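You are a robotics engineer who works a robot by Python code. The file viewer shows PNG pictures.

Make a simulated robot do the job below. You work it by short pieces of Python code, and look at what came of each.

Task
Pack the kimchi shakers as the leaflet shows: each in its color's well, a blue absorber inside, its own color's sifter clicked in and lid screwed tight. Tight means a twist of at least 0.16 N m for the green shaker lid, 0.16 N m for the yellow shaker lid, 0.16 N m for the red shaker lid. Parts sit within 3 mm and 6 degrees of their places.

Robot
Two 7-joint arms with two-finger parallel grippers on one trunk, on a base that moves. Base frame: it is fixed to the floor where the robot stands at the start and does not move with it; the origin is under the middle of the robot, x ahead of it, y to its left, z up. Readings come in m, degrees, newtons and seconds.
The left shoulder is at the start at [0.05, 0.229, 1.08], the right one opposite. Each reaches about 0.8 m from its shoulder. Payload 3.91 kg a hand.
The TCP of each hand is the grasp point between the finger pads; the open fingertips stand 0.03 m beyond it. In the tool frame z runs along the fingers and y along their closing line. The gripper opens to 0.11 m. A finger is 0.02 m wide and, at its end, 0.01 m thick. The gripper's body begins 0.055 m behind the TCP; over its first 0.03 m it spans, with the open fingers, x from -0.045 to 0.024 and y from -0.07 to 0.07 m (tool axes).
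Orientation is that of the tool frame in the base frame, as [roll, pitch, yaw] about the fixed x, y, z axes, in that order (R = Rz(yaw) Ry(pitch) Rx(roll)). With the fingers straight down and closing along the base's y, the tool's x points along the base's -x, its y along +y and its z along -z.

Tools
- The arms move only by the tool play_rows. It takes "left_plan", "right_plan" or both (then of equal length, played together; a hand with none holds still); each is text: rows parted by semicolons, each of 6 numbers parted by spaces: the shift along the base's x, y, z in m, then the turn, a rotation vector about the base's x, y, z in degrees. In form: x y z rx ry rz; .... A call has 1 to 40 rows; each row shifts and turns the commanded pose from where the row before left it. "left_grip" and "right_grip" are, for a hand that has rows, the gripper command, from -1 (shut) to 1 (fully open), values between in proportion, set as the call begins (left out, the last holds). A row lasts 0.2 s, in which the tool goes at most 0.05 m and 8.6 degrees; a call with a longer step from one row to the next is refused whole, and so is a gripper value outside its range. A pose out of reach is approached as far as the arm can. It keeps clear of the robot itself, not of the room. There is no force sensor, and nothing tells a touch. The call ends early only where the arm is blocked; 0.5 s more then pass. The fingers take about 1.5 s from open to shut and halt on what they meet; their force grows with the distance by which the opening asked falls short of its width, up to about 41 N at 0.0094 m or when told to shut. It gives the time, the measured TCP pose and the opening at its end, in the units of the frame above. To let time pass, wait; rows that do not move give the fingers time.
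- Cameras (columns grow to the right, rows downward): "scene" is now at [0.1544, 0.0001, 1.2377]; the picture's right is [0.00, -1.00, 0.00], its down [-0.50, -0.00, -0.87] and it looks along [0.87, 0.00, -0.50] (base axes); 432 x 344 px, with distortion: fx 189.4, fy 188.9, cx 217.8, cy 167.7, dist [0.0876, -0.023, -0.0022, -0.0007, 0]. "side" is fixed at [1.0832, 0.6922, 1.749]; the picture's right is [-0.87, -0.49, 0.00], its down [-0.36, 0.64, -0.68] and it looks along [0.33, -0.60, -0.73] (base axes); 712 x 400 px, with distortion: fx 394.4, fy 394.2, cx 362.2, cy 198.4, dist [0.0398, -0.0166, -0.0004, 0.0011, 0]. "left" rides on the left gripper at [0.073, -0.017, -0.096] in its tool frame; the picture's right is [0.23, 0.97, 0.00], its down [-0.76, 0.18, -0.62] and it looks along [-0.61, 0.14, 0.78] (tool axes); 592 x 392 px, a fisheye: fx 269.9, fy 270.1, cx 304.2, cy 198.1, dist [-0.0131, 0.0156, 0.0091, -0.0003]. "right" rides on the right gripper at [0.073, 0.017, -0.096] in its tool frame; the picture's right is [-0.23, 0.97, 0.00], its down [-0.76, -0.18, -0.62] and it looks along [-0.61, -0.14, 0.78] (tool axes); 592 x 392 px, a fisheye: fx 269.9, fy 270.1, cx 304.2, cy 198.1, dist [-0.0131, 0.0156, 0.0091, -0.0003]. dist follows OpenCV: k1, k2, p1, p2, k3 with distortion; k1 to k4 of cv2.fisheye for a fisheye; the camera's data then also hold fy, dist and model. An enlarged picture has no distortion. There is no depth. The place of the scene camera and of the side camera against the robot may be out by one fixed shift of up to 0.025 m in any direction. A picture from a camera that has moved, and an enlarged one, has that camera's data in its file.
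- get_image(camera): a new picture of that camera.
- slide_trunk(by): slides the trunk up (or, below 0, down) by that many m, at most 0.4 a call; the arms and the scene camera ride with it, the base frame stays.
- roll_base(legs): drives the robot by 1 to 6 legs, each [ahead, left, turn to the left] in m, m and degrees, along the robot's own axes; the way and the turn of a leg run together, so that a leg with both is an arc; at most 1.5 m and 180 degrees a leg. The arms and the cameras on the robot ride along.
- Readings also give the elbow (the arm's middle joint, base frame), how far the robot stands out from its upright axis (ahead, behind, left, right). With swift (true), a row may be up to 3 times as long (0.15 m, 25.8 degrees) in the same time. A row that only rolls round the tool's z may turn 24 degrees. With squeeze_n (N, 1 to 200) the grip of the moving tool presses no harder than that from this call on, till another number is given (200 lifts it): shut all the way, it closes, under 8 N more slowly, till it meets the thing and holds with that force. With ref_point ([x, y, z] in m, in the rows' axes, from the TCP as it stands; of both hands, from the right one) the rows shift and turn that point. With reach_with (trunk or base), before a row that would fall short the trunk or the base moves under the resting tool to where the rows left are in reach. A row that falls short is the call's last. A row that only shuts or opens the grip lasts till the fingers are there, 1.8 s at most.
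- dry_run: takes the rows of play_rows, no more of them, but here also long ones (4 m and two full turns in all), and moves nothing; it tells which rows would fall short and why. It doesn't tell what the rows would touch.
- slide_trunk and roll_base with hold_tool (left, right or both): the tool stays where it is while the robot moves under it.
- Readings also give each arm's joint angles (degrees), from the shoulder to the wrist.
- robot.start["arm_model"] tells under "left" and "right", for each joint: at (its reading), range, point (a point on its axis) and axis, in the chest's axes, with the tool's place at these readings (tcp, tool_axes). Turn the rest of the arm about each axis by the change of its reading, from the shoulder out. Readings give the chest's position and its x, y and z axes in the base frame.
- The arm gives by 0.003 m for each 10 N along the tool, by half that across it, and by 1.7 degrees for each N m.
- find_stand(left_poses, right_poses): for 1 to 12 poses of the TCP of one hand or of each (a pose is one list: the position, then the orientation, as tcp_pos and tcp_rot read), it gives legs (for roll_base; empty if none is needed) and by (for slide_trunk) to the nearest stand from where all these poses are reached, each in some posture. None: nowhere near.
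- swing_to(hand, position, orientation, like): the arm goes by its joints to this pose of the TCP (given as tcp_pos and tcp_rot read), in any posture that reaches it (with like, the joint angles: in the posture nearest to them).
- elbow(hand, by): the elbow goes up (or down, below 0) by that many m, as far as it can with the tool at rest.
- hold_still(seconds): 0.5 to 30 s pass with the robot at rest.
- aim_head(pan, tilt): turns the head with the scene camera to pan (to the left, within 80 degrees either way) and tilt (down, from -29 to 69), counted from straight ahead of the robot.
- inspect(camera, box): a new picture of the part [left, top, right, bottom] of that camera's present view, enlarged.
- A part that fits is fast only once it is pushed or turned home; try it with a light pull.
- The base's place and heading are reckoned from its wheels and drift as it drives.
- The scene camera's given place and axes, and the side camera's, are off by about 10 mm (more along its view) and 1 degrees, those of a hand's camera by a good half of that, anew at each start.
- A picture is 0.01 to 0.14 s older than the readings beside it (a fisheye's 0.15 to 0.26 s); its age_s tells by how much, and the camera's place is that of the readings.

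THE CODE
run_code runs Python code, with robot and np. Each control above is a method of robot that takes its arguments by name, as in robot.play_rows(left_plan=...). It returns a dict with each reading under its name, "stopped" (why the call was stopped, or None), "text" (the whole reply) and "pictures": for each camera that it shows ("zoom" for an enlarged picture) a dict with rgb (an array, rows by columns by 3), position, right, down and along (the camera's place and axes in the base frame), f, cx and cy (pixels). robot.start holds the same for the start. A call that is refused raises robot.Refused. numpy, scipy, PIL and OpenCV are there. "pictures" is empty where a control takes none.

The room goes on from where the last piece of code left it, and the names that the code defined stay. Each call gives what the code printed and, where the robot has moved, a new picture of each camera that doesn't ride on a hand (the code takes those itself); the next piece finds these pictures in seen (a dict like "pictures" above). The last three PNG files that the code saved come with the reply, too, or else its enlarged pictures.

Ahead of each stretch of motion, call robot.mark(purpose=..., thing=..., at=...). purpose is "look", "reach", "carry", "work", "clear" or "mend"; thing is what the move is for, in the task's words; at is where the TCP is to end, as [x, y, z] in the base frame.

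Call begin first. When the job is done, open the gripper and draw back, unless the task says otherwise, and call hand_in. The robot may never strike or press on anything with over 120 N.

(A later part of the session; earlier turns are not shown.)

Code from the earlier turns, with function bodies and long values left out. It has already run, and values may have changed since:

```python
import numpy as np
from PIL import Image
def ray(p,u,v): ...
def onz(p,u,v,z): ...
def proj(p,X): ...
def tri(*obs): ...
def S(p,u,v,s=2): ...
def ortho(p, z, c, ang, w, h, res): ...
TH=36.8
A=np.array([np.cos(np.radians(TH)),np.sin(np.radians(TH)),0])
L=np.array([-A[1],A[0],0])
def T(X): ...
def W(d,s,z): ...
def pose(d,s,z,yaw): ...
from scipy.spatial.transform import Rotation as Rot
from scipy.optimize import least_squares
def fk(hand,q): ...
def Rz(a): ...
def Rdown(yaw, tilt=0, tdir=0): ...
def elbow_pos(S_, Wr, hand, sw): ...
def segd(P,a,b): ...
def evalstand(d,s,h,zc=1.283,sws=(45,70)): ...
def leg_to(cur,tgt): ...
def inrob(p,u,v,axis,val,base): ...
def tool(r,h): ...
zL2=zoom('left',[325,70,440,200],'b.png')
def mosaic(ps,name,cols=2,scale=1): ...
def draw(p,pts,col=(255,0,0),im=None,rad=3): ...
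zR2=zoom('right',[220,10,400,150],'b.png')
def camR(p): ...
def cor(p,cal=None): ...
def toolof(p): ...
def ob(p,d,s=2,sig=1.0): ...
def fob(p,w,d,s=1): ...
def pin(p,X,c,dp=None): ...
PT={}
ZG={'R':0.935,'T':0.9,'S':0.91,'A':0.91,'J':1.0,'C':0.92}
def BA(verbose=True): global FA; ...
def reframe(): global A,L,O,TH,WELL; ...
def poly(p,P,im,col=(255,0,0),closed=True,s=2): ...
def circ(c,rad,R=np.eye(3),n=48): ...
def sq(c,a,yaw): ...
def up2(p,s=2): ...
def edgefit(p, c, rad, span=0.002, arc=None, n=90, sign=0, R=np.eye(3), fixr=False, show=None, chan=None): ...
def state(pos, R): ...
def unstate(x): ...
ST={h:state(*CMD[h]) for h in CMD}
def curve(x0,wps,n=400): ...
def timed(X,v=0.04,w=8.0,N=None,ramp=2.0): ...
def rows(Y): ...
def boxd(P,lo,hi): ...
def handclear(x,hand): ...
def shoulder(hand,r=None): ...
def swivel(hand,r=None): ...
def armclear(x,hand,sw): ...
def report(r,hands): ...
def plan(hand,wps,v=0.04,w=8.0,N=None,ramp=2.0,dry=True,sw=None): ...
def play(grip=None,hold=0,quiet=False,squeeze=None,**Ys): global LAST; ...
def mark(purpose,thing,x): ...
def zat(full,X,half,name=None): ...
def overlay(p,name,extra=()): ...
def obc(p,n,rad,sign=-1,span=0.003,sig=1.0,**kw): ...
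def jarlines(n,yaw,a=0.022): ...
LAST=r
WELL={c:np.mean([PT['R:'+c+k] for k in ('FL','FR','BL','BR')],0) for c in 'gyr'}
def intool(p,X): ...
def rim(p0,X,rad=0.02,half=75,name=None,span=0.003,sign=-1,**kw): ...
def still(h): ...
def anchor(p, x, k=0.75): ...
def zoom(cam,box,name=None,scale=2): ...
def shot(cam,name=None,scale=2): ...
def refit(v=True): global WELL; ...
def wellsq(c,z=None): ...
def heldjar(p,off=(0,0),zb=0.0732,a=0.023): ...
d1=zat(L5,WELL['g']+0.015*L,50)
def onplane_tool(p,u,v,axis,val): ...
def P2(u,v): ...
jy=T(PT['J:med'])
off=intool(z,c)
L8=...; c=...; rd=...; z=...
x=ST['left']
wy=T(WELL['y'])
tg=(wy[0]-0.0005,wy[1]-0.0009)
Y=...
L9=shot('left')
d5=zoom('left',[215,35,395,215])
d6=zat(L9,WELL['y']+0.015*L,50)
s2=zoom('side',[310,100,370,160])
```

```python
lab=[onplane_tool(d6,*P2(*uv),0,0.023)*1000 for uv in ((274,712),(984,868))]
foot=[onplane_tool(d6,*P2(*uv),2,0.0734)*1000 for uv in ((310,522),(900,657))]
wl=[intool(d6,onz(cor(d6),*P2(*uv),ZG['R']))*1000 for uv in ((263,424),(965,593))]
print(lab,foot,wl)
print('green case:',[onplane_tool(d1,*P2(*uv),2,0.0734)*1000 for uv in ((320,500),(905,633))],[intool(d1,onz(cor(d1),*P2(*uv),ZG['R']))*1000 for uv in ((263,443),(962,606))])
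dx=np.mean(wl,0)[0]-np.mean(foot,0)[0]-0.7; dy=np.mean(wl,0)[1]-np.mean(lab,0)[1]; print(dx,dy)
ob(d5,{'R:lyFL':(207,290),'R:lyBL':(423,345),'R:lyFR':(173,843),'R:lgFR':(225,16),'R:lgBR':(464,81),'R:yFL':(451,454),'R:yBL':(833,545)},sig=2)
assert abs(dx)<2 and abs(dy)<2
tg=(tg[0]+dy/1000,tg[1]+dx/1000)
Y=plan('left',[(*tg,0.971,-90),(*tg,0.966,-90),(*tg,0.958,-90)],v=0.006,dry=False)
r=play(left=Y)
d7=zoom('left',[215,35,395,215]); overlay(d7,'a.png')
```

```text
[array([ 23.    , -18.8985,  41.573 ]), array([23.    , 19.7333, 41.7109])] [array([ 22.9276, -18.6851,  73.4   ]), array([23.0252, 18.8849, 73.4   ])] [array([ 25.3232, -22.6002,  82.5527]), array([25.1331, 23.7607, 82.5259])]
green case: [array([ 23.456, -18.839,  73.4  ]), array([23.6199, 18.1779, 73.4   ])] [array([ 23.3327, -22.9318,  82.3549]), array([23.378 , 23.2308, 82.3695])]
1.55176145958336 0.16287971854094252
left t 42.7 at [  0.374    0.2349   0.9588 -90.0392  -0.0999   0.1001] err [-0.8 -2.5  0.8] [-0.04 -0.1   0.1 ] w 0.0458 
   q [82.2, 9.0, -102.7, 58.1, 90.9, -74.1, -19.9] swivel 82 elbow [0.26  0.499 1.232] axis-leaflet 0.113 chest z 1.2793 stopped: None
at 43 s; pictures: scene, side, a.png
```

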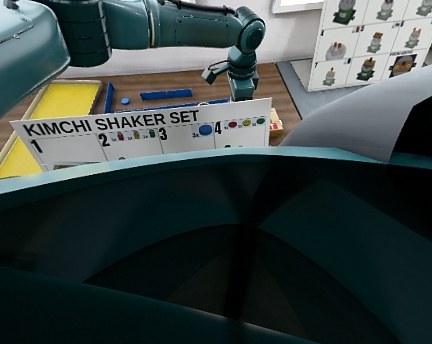

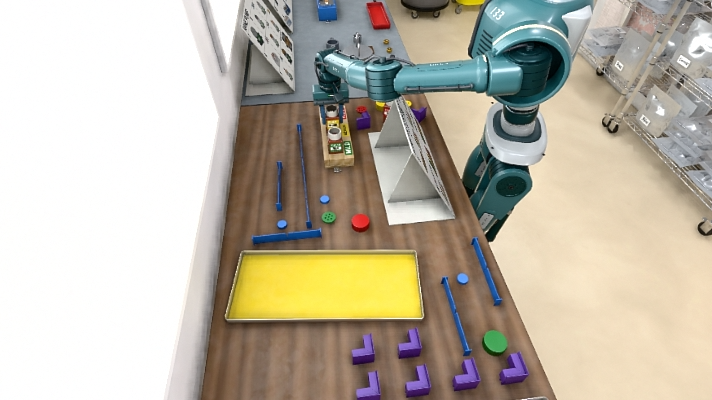

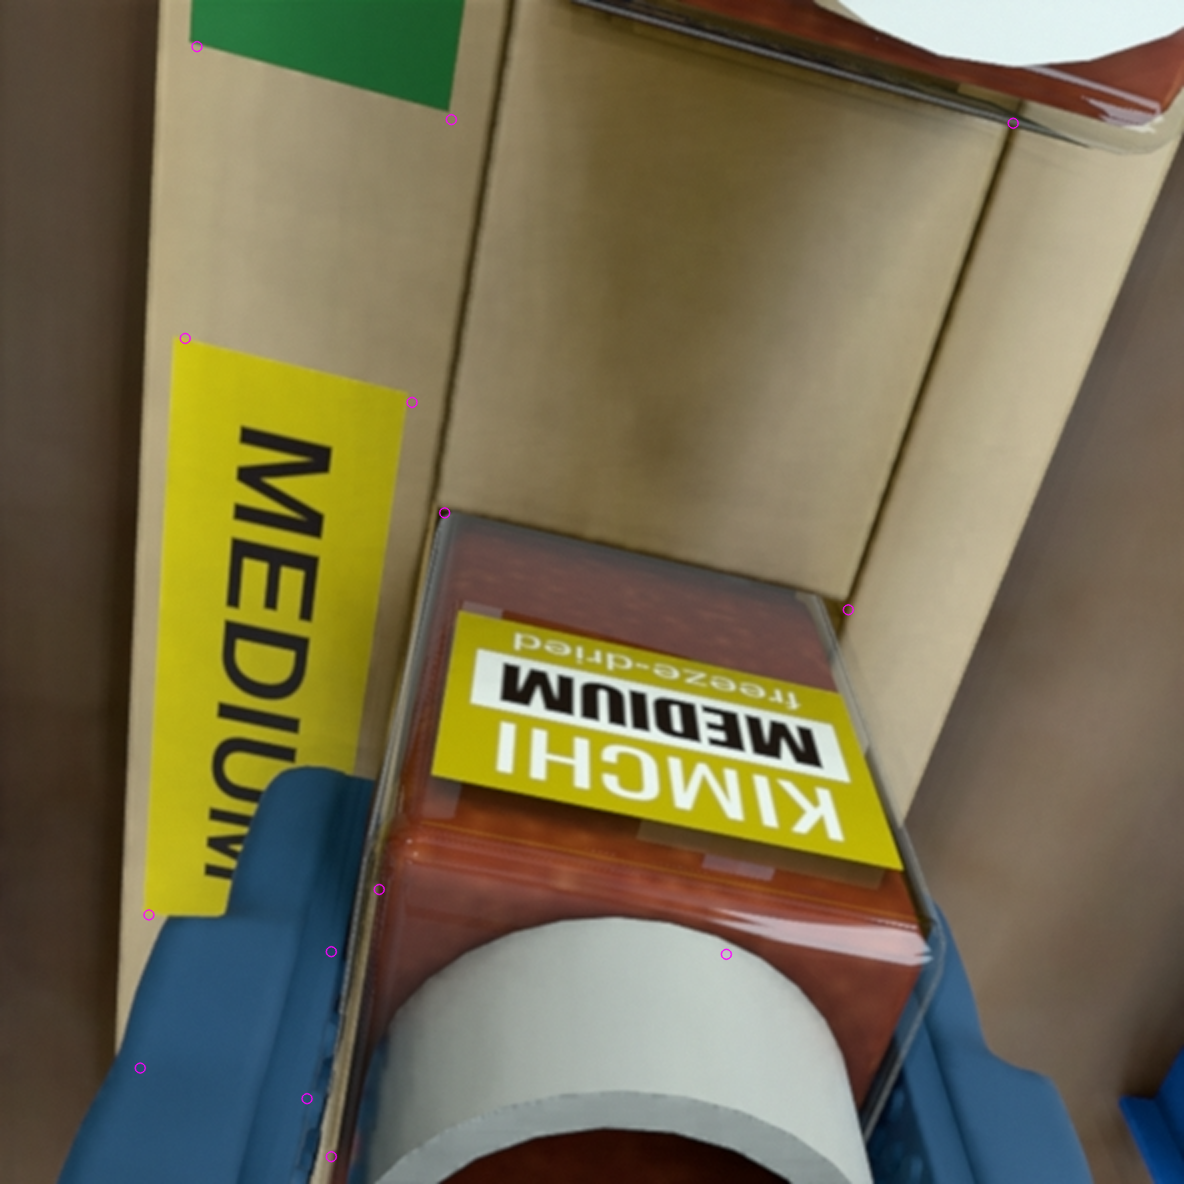

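```python
Y=plan('left',[(*tg,0.9385,-90)],v=0.008,dry=False)
r=play(left=Y)
r=play(left=still('left'),grip=0.072)
L10=shot('left')
PT['K:y']=W(tg[0],tg[1],0.9645)
c,rd,z=rim(L10,PT['K:y'],name='b.png',half=90)
R1=shot('right'); h1=zat(R1,PT['J:hot']-[0,0,0.04],25)
Image.fromarray(up2(h1)).save('a.png')
q=cor(zR2); c=[T(onz(*S(q,u,v),ZG['J']-0.03)) for u,v in ((667,616),(789,598))]; yhot=np.degrees(np.arctan2(c[1][1]-c[0][1],c[1][0]-c[0][0]))-90; print(yhot)
overlay(h1,'a.png',jarlines('J:hot',yhot,0.023))
```

```text
left t 43.9 at [  0.3747   0.2353   0.9423 -90.1393  -0.1998   0.1005] err [-0.1 -2.2  3.8] [-0.14 -0.2   0.1 ] w 0.0458 
   q [80.0, 8.3, -102.9, 56.2, 89.8, -72.5, -20.8] swivel 82 elbow [0.255 0.497 1.22 ] axis-leaflet 0.102 chest z 1.2792 stopped: None
left t 44.7 at [  0.3755   0.2386   0.9386 -90.0393  -0.1999   0.1001] err [0.6 1.2 0.1] [-0.04 -0.2   0.1 ] w 0.0725 
   q [79.9, 8.6, -103.0, 56.5, 89.6, -72.3, -20.8] swivel 80 elbow [0.257 0.5   1.223] axis-leaflet 0.104 chest z 1.2791 stopped: None
circle at [0.3743 0.2345 0.9645] r 0.0201 e 0.00009 n 54 in tool [ -3.1  -0.3 -26.4]
-26.064302500046736
at 45 s; pictures: scene, side, b.png, a.png
```

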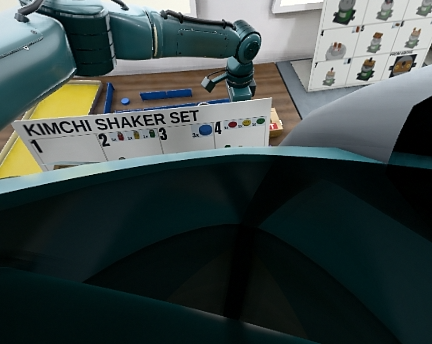

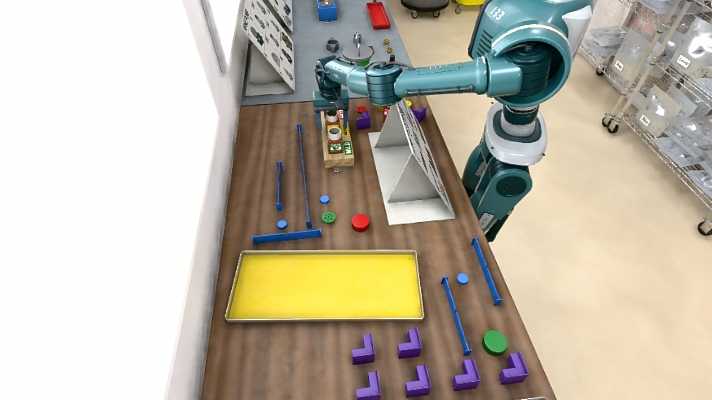

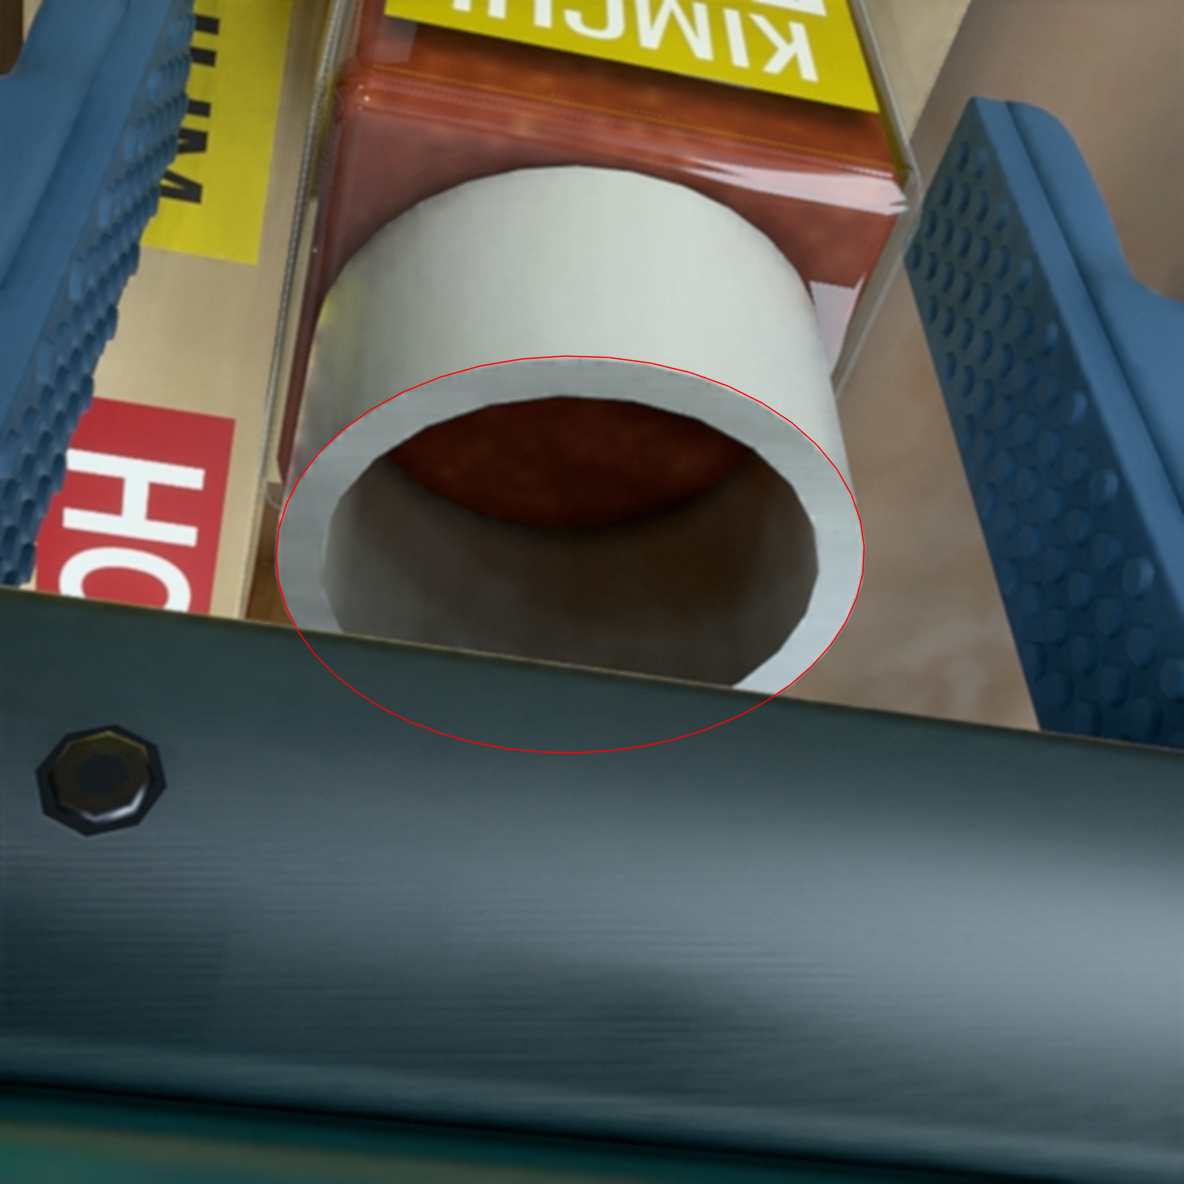

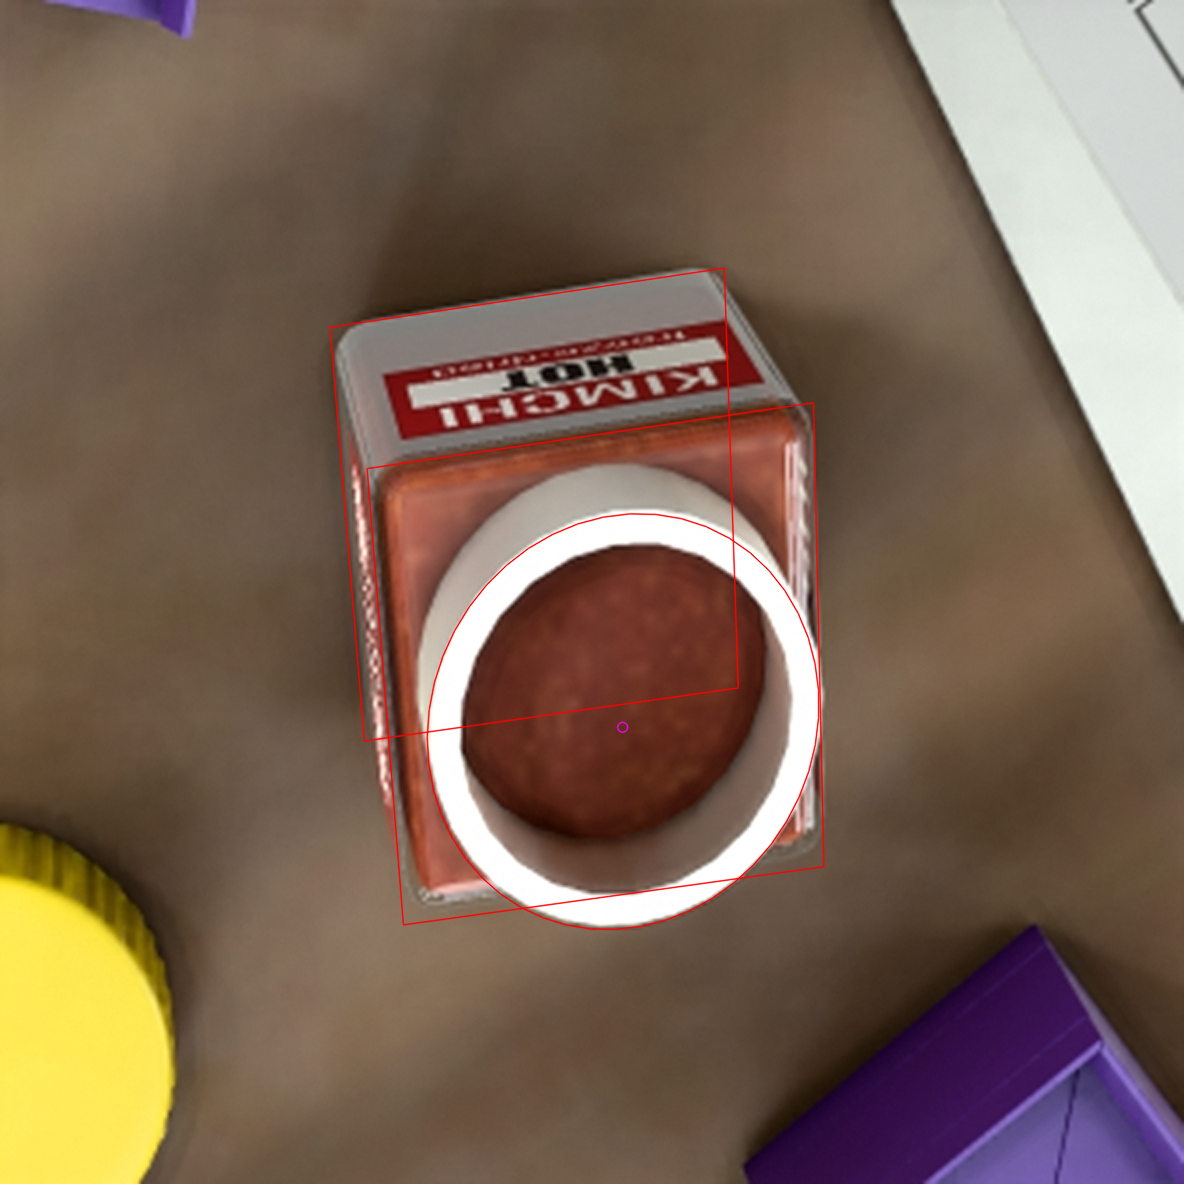

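```python
_old=unstate(ST['right'])
def unstate(x):
    # x[4]: fingertips lean toward the camera's heading; x[5]: lean about tool x
    return W(*x[:3]),Rdown(TH+x[3])@Rot.from_euler('YX',[-x[4],x[5]],degrees=True).as_matrix()
def state(pos,R):
    e=Rot.from_matrix(Rdown(0).T@R).as_euler('ZYX',degrees=True)
    return np.array(list(T(pos))+[(-e[0]-TH+180)%360-180,-e[1],e[2]])
ST['right']=state(*_old); print(ST, np.abs(unstate(ST['right'])[1]-_old[1]).max())
print('fingers',unstate([0,0,0,0,20,0])[1][:,2]@A)
LFW=np.array([W(*q) for q in np.array([[0.067+(0.212-0.067)*t,s,0.86+(1.124-0.86)*t] for t in np.linspace(0,1,60) for s in np.linspace(0.2195,0.641,60)])])
def handclear(x,hand):
    p,R=unstate(x); P=(LFW-p)@R; sg=-1 if hand=='left' else 1
    return min(boxd(P,(-.01,-.06,-.055),(.01,.06,.03)),boxd(P,(-.028,-.073,-.115),(.028,.073,-.055)),boxd(P,(-.048,-.035,-.12),(0,.035,-.07)),boxd(P,(0.03,sg*.017-.025,-.15),(.105,sg*.017+.025,-.08)),segd(P,np.array([0,0,-.13]),np.array([0,0,-.20]))-0.048)
def ik(hand,x,sw,q0=None):
    p,R=unstate(x); C=np.array(LAST['chest axes']); c0=np.array(LAST['chest position'])
    E=elbow_pos(T(shoulder(hand)),T(p-0.19*R[:,2]),hand,sw)
    if E is None: return None
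    E=C@(W(*E)-c0); pc=C@(p-c0); Rc=C@R
    def f(q):
        t,Rr,pts=fk(hand,q); return np.r_[(t-pc)*10,Rot.from_matrix(Rr@Rc.T).as_rotvec(),(pts[3]-E)]
    return np.round(least_squares(f,np.array(LAST[hand+'_joint angles'] if q0 is None else q0,float)).x,0)
jh=T(PT['J:hot']); wr=T(WELL['r'])
def tcp_for(tip,yaw,lean):
    R=unstate([0,0,0,yaw,lean,0])[1]; return list(T(W(*tip)-0.03*R[:,2]))+[yaw,lean,0]
for look in (25,35,45):
  for lean in (0,12,20):
    x=tcp_for((jh[0],jh[1],0.937),look,lean); x2=tcp_for((wr[0],wr[1],0.945),look-64,lean); x3=tcp_for((wr[0],wr[1],0.985),look-64,lean)
    up=[x[0],x[1],x[2]+0.04]+x[3:]
    print(look,lean,'clear %.3f up %.3f well %.3f %.3f'%(handclear(x,'right'),handclear(up,'right'),handclear(x2,'right'),handclear(x3,'right')),ik('right',x,80),ik('right',x2,80))
```

```text
{'left': array([  0.3748,   0.2375,   0.9385, -90.    ,   0.    ,   0.    ]), 'right': array([  0.0905,   0.1385,   1.3488, -20.2277,  -0.0823,  -0.1186])} 2.220446049250313e-16
fingers 0.34202014332566866
25 0 clear 0.000 up 0.000 well 0.078 0.078 [  86.   31. -109.  111. -101.   72. -143.] [  83.    1. -103.   43.  -85.   76. -119.]
25 12 clear 0.003 up 0.001 well 0.055 0.051 [  86.   38. -111.  119. -114.   62. -137.] [  84.    6. -104.   60. -100.   71. -104.]
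25 20 clear 0.005 up 0.001 well 0.051 0.034 [  85.   42. -113.  124. -124.   56. -133.] [  84.    8. -105.   67. -111.   70.  -94.]
35 0 clear 0.001 up 0.003 well 0.075 0.075 [  86.   31. -109.  111. -101.   72. -153.] [  83.    1. -103.   43.  -85.   76. -129.]
35 12 clear 0.007 up 0.003 well 0.047 0.042 [  86.   39. -111.  119. -111.   61. -150.] [  84.    8. -104.   62. -100.   69. -113.]
35 20 clear 0.009 up 0.004 well 0.039 0.021 [  84.   44. -112.  123. -119.   53. -147.] [  84.   10. -105.   70. -111.   67. -103.]
45 0 clear 0.000 up 0.008 well 0.074 0.074 [  86.   31. -109.  111. -101.   72. -163.] [  83.    1. -103.   43.  -85.   76. -139.]
45 12 clear 0.011 up 0.009 well 0.046 0.041 [  86.   39. -110.  117. -108.   60. -162.] [  84.    9. -104.   63.  -99.   67. -124.]
45 20 clear 0.013 up 0.010 well 0.038 0.020 [  84.   45. -111.  121. -113.   51. -163.] [  84.   13. -105.   72. -110.   63. -114.]
at 45 s; pictures: none, as the robot has not moved
```

```python
for tipz,nm in ((0.937,'neck'),(0.905,'body')):
  for look in ((-20,0,20,40,55,64,75,90,110,130) if nm=='neck' else (64,)):
    out=[]
    for lean in (0,15,25,35,45):
        x=tcp_for((jh[0],jh[1],tipz),look,lean); q=ik('right',x,85)
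        out.append('%d:%.3f(j5 %d j6 %d j7 %d)'%(lean,handclear(x,'right'),*q[4:]))
    print(nm,look,' '.join(out))
```

```text
neck -20 0:0.000(j5 -103 j6 76 j7 -99) 15:0.000(j5 -124 j6 76 j7 -85) 25:0.000(j5 -139 j6 80 j7 -76) 35:0.000(j5 -153 j6 85 j7 -68) 45:0.000(j5 -167 j6 92 j7 -62)
neck 0 0:0.000(j5 -103 j6 76 j7 -119) 15:0.000(j5 -124 j6 70 j7 -107) 25:0.000(j5 -140 j6 69 j7 -99) 35:0.000(j5 -158 j6 69 j7 -91) 45:0.000(j5 -177 j6 71 j7 -84)
neck 20 0:0.000(j5 -103 j6 76 j7 -139) 15:0.002(j5 -120 j6 65 j7 -131) 25:0.004(j5 -135 j6 58 j7 -126) 35:0.006(j5 -152 j6 52 j7 -119) 45:0.007(j5 -171 j6 46 j7 -111)
neck 40 0:0.000(j5 -103 j6 76 j7 -159) 15:0.010(j5 -114 j6 61 j7 -158) 25:0.011(j5 -122 j6 51 j7 -157) 35:0.013(j5 -130 j6 40 j7 -157) 45:0.013(j5 -139 j6 28 j7 -157)
neck 55 0:0.000(j5 -103 j6 76 j7 -174) 15:0.017(j5 -107 j6 60 j7 -178) 25:0.017(j5 -109 j6 49 j7 -182) 35:0.017(j5 -107 j6 38 j7 -190) 45:0.018(j5 -100 j6 28 j7 -204)
neck 64 0:0.004(j5 -103 j6 76 j7 -183) 15:0.022(j5 -103 j6 60 j7 -189) 25:0.023(j5 -101 j6 50 j7 -197) 35:0.024(j5 -95 j6 40 j7 -208) 45:0.025(j5 -82 j6 32 j7 -226)
neck 75 0:0.008(j5 -103 j6 76 j7 -194) 15:0.033(j5 -99 j6 61 j7 -204) 25:0.033(j5 -93 j6 52 j7 -213) 35:0.034(j5 -83 j6 45 j7 -227) 45:0.035(j5 -69 j6 41 j7 -244)
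neck 90 0:0.009(j5 -103 j6 76 j7 -209) 15:0.037(j5 -94 j6 64 j7 -222) 25:0.048(j5 -84 j6 57 j7 -233) 35:0.049(j5 -73 j6 54 j7 -247) 45:0.050(j5 -60 j6 53 j7 -261)
neck 110 0:0.001(j5 -103 j6 76 j7 -229) 15:0.031(j5 -89 j6 68 j7 -244) 25:0.049(j5 -77 j6 66 j7 -256) 35:0.062(j5 -66 j6 66 j7 -267) 45:0.063(j5 -55 j6 69 j7 -278)
neck 130 0:0.000(j5 -103 j6 76 j7 -249) 15:0.020(j5 -86 j6 73 j7 -265) 25:0.038(j5 -75 j6 75 j7 -275) 35:0.056(j5 -65 j6 78 j7 -284) 45:0.065(j5 -56 j6 84 j7 -292)
body 64 0:0.000(j5 -107 j6 73 j7 -183) 15:0.026(j5 -107 j6 58 j7 -190) 25:0.028(j5 -104 j6 47 j7 -198) 35:0.028(j5 -97 j6 38 j7 -210) 45:0.029(j5 -82 j6 30 j7 -229)
at 45 s; pictures: none, as the robot has not moved
```

```python
def tcp_at(P,yaw,lean,back=0.02):
    # the point of the fingers 'back' beyond the TCP lies at P
    R=unstate([0,0,0,yaw,lean,0])[1]; return list(T(W(*P)-back*R[:,2]))+[yaw,lean,0]
for lean in (-20,-25,-30,-35,-40,-45):
    x=tcp_at((jh[0],jh[1],0.911),-116,lean); x2=tcp_at((wr[0],wr[1],0.918),-90,lean)
    R=unstate(x)[1]; 
    back=[list(T(W(*x[:3])-k*R[:,2]))+x[3:] for k in (0.03,0.06,0.1)]; up=[[x[0],x[1],x[2]+k]+x[3:] for k in (0.02,0.04,0.06)]
    print(lean,'%.3f'%handclear(x,'right'),'back',[round(handclear(b,'right'),3) for b in back],'up',[round(handclear(b,'right'),3) for b in up],ik('right',x,85),ik('right',x2,85),'%.3f'%handclear(x2,'right'))
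for k,(u,v) in {'p1 top corner':(887,810),'p1 end a':(957,897),'p1 end b':(793,886),'p2 corner':(628,321),'p2 end a':(603,489),'p2 end b':(484,291)}.items(): print(k,T(onz(*S(cor(zR2),u,v),ZG['T']+0.05)))
```

```text
-20 0.004 back [np.float64(0.006), np.float64(0.022), np.float64(0.044)] up [np.float64(0.0), np.float64(0.0), np.float64(0.003)] [  74.   44. -104.  112. -107.   52.  -13.] [ 76.   3. -98.  30. -69.  72. -88.] 0.148
-25 0.010 back [np.float64(0.02), np.float64(0.039), np.float64(0.064)] up [np.float64(0.006), np.float64(0.011), np.float64(0.015)] [  72.   47. -103.  112. -105.   47.  -17.] [ 75.   2. -98.  26. -63.  73. -94.] 0.157
-30 0.017 back [np.float64(0.032), np.float64(0.049), np.float64(0.076)] up [np.float64(0.019), np.float64(0.019), np.float64(0.021)] [  70.   49. -102.  112. -102.   42.  -22.] None 0.165
-35 0.026 back [np.float64(0.034), np.float64(0.053), np.float64(0.082)] up [np.float64(0.021), np.float64(0.019), np.float64(0.021)] [  67.   52. -101.  112.  -98.   37.  -29.] None 0.171
-40 0.026 back [np.float64(0.036), np.float64(0.056), np.float64(0.088)] up [np.float64(0.02), np.float64(0.018), np.float64(0.021)] [ 64.  53. -99. 111. -92.  33. -37.] None 0.176
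-45 0.026 back [np.float64(0.037), np.float64(0.06), np.float64(0.093)] up [np.float64(0.02), np.float64(0.018), np.float64(0.021)] [ 61.  55. -97. 109. -83.  30. -48.] None 0.181
p1 top corner [0.2388 0.188  0.9081]
p1 end a [0.2838 0.1961 0.9081]
p1 end b [0.2449 0.1457 0.9081]
p2 corner [0.0607 0.1856 0.9081]
p2 end a [0.0938 0.1555 0.9081]
p2 end b [0.0302 0.1532 0.9081]
at 45 s; pictures: none, as the robot has not moved
```

```python
xg=np.array(tcp_at((jh[0],jh[1],0.911),-116,-35)); xw=np.array(tcp_at((wr[0],wr[1],0.918),-180,-35))
print(xg,xw,handclear(xw,'right'),handclear(xw+[0,0,0.036,0,0,0],'right'),ik('right',xw,85),armclear(xw,'right',85))
def backoff(x,k):
    x=np.array(x,float); p,R=unstate(x); x[:3]=T(p-k*R[:,2]); return x
xp=backoff(xg,0.09)
YR=plan('right',[(0.12,0.06,1.25,-60,-12),(xp[0]-0.01,xp[1]-0.04,1.11,-108,-32),xp],v=0.045,w=8.2,sw=90)
print([round(handclear(y,'right'),3) for y in YR], ik('right',xp,90))
for nm,(p,uv) in {'long a':(zL2,(712,866)),'long b':(zL2,(5,968)),'cross a':(zL2,(863,751)),'cross b':(zL2,(815,1018)),'short a':(zL2,(416,1137)),'short b':(zL2,(135,1166))}.items(): print(nm,T(onz(*S(cor(p),*uv),ZG['T']+0.034)))
a2_=T(PT['A:2']); x=ST['left']
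YL=plan('left',[(x[0],x[1],1.03,-90),(x[0]+0.005,x[1]+0.03,1.05,-90),(a2_[0],a2_[1]-0.02,1.05,-80),(a2_[0],a2_[1],0.96,-75)],v=0.045,sw=85)
print([armclear(np.array([a2_[0],a2_[1],0.889,-75,0,0]),'left',s) for s in (60,70,80,90)],[(round(y[1],3),round(y[2],3)) for y in YL])
```

```text
[   0.158     0.1518    0.9274 -116.      -35.        0.    ] [   0.3633    0.1422    0.9344 -180.      -35.        0.    ] 0.04123408399062299 0.03817915699080572 [  75.   21. -103.   81. -134.   48.   61.] 0.09239365278496217
plan right 16 rows; hand-leaflet 0.074 arm axis-leaflet 0.247 every row is in reach
[np.float64(0.217), np.float64(0.212), np.float64(0.199), np.float64(0.183), np.float64(0.17), np.float64(0.16), np.float64(0.15), np.float64(0.144), np.float64(0.14), np.float64(0.138), np.float64(0.138), np.float64(0.138), np.float64(0.134), np.float64(0.118), np.float64(0.095), np.float64(0.08), np.float64(0.074)] [ 64.  64. -85. 120. -89.  50. -36.]
long a [0.4708 0.6172 0.8921]
long b [0.4781 0.4275 0.8921]
cross a [0.4415 0.6517 0.8921]
cross b [0.5244 0.6517 0.8921]
short a [0.5521 0.5416 0.8921]
short b [0.5521 0.4592 0.8921]
plan left 12 rows; hand-leaflet 0.091 arm axis-leaflet 0.096 every row is in reach
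[np.float64(0.1178042829593148), np.float64(0.10161752000439704), np.float64(0.08493107925850045), np.float64(0.0684709520740915)] [(np.float64(0.237), np.float64(0.938)), (np.float64(0.238), np.float64(0.949)), (np.float64(0.239), np.float64(0.982)), (np.float64(0.244), np.float64(1.025)), (np.float64(0.277), np.float64(1.046)), (np.float64(0.32), np.float64(1.049)), (np.float64(0.362), np.float64(1.05)), (np.float64(0.405), np.float64(1.049)), (np.float64(0.447), np.float64(1.042)), (np.float64(0.485), np.float64(1.023)), (np.float64(0.512), np.float64(0.991)), (np.float64(0.521), np.float64(0.968)), (np.float64(0.523), np.float64(0.96))]
at 45 s; pictures: scene, side
```

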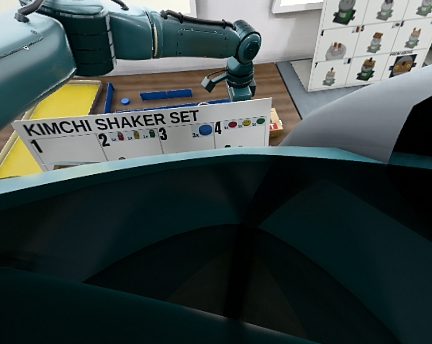

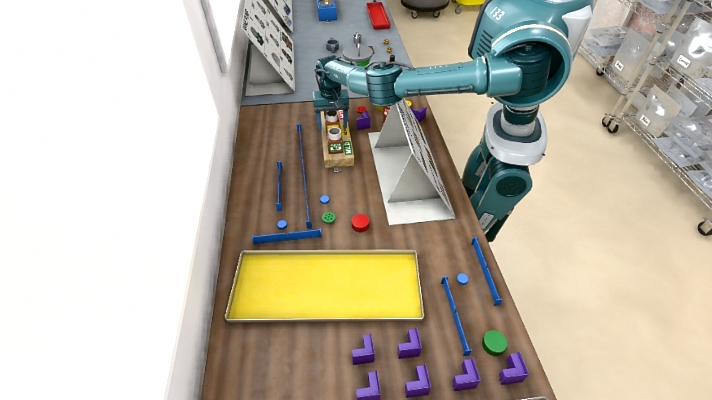

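```python
YL=plan('left',[(x[0],x[1],1.03,-90),(x[0]+0.005,x[1]+0.03,1.05,-90),(a2_[0],a2_[1]-0.02,1.05,-75),(a2_[0],a2_[1],0.97,-65)],v=0.04,sw=85)
mark('reach','red shaker',xg)
r=play(left=YL,right=YR,grip={'right':0.072})
R2=shot('right','a.png'); L11=shot('left','c.png')
c,rd,h2=rim(R2,PT['J:hot'],half=70,span=0.005); overlay(h2,'b.png',jarlines('J:hot',yhot,0.023))
```

```text
plan left 13 rows; hand-leaflet 0.091 arm axis-leaflet 0.096 every row is in reach
left t 48.3 at [  0.427    0.5202   0.9704 -65.0391   0.3      0.1   ] err [ 2.2 -2.9  0.4] [-0.04  0.3   0.1 ] w 0.0725 
   q [84.7, 52.8, -104.1, 82.8, 89.2, -71.2, -14.1] swivel 78 elbow [0.232 0.729 1.259] axis-leaflet 0.132 chest z 1.281 stopped: None
right t 48.3 at [   0.1338    0.103     1.0025 -116.0391  -34.9       0.1   ] err [-1.6 -2.5  1.4] [-0.04  0.1   0.1 ] w 0.0718 
   q [84.1, 63.5, -108.2, 119.6, -82.5, 40.9, -38.0] swivel 80 elbow [-0.143 -0.159  1.258] axis-leaflet 0.250 chest z 1.281 stopped: None
circle at [0.1627 0.1641 0.9566] r 0.0198 e 0.00002 n 89 in tool [28.2 -1.1 73.6]
at 48 s; pictures: scene, side, a.png, c.png, b.png
```

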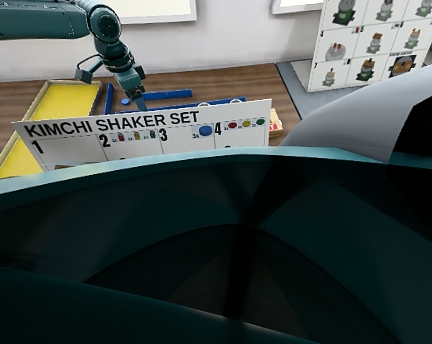

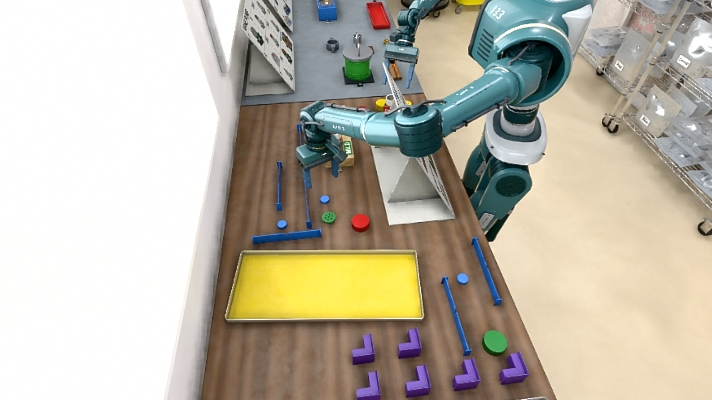

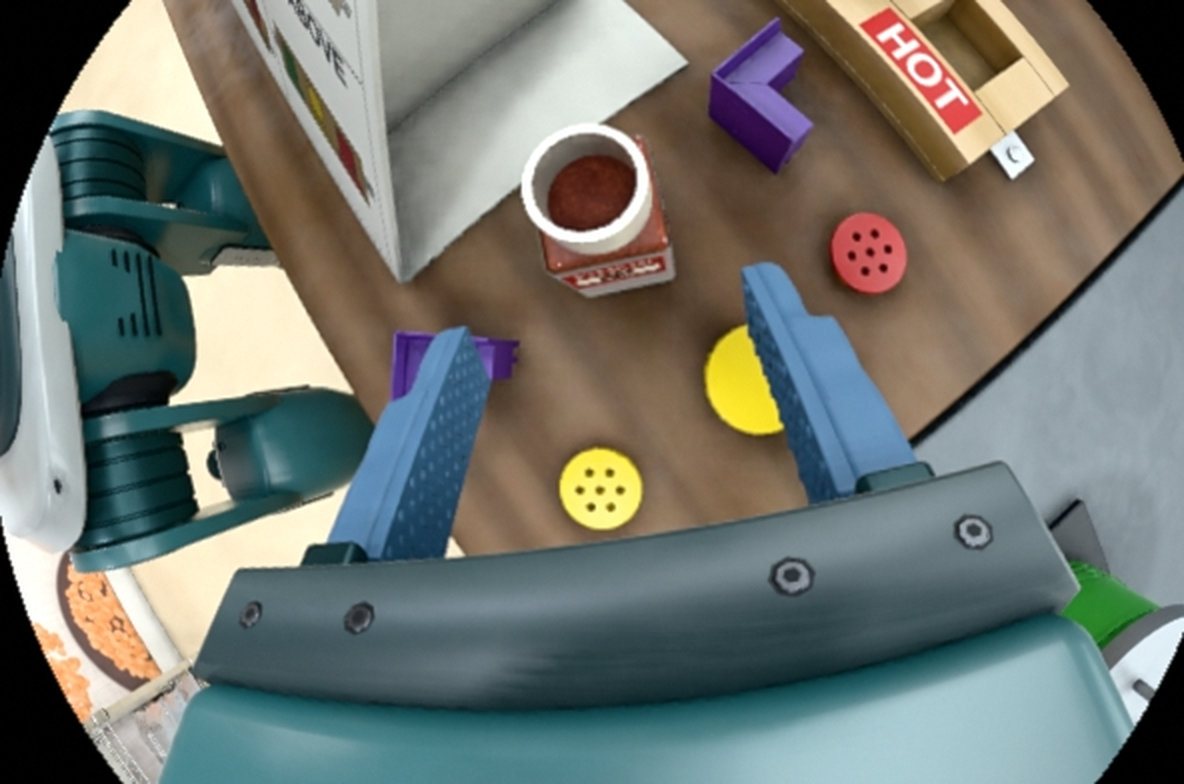

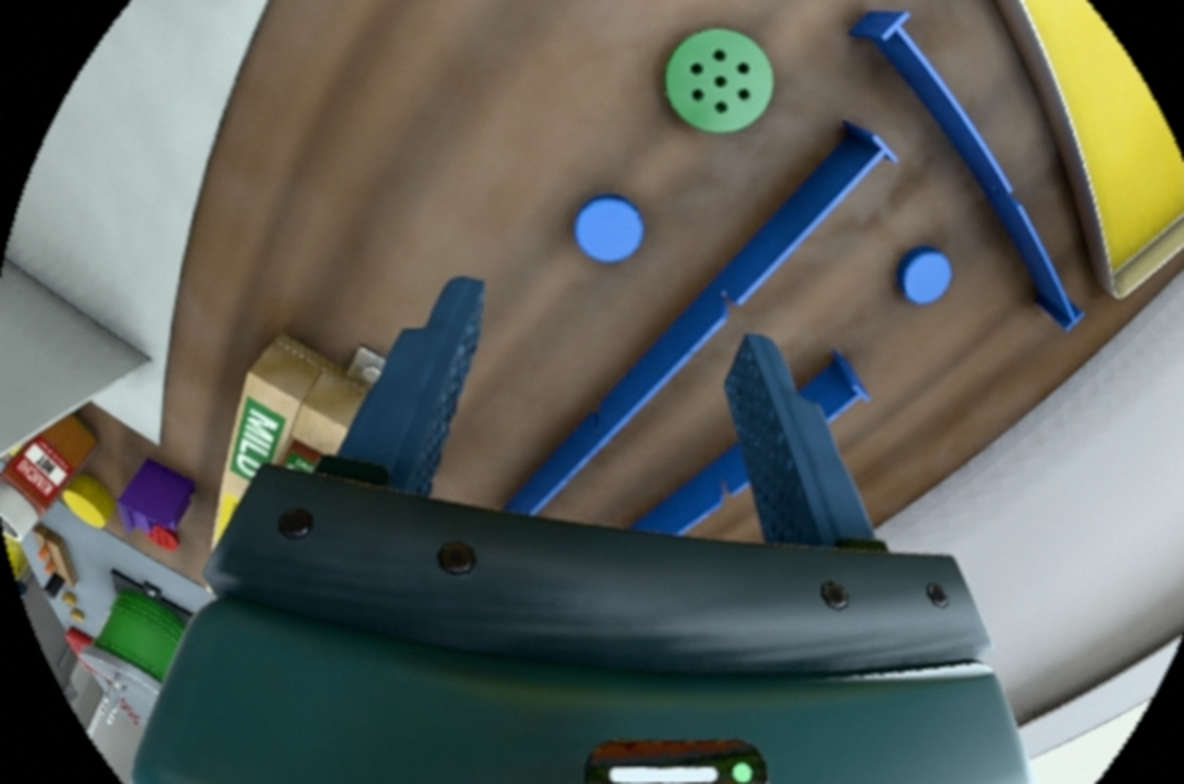

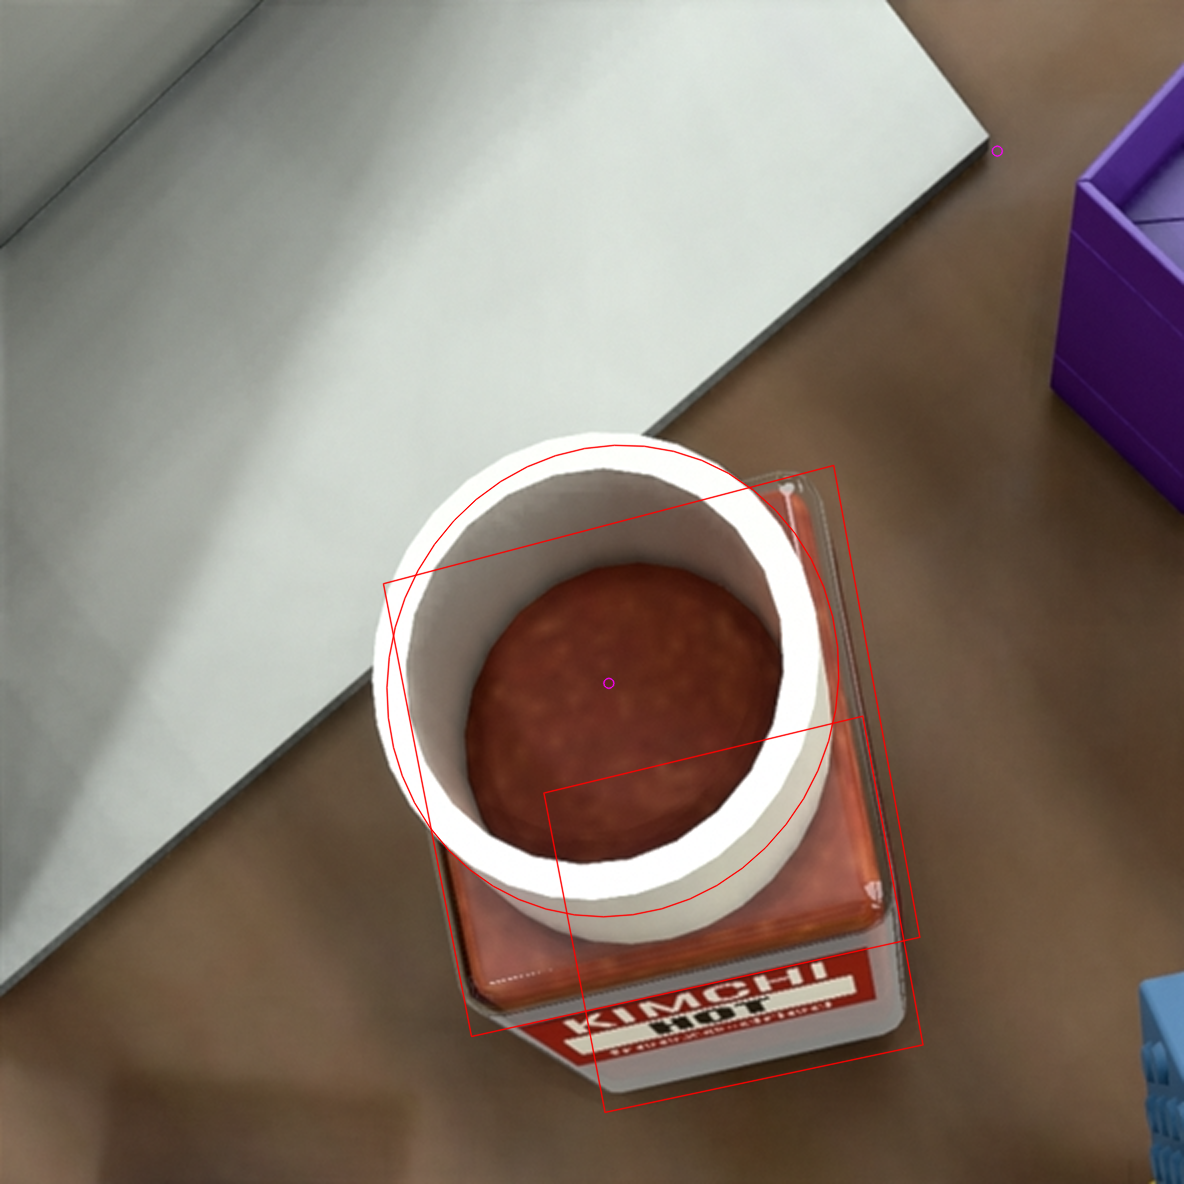

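```python
obc(h2,'J:hot',0.02,span=0.004,sig=1.5)
h3=zoom('right',[390,0,560,160]); overlay(h3,'a.png')
h4=zat(R2,PT['S:y'],35); overlay(h4,'b.png')
g1=zoom('left',[270,0,400,140]); overlay(g1,'c.png')
```

```text
J:hot right r 0.0198 e 0.00001 n 90 [-0.4  2.   0. ]
at 48 s; pictures: a.png, b.png, c.png
```

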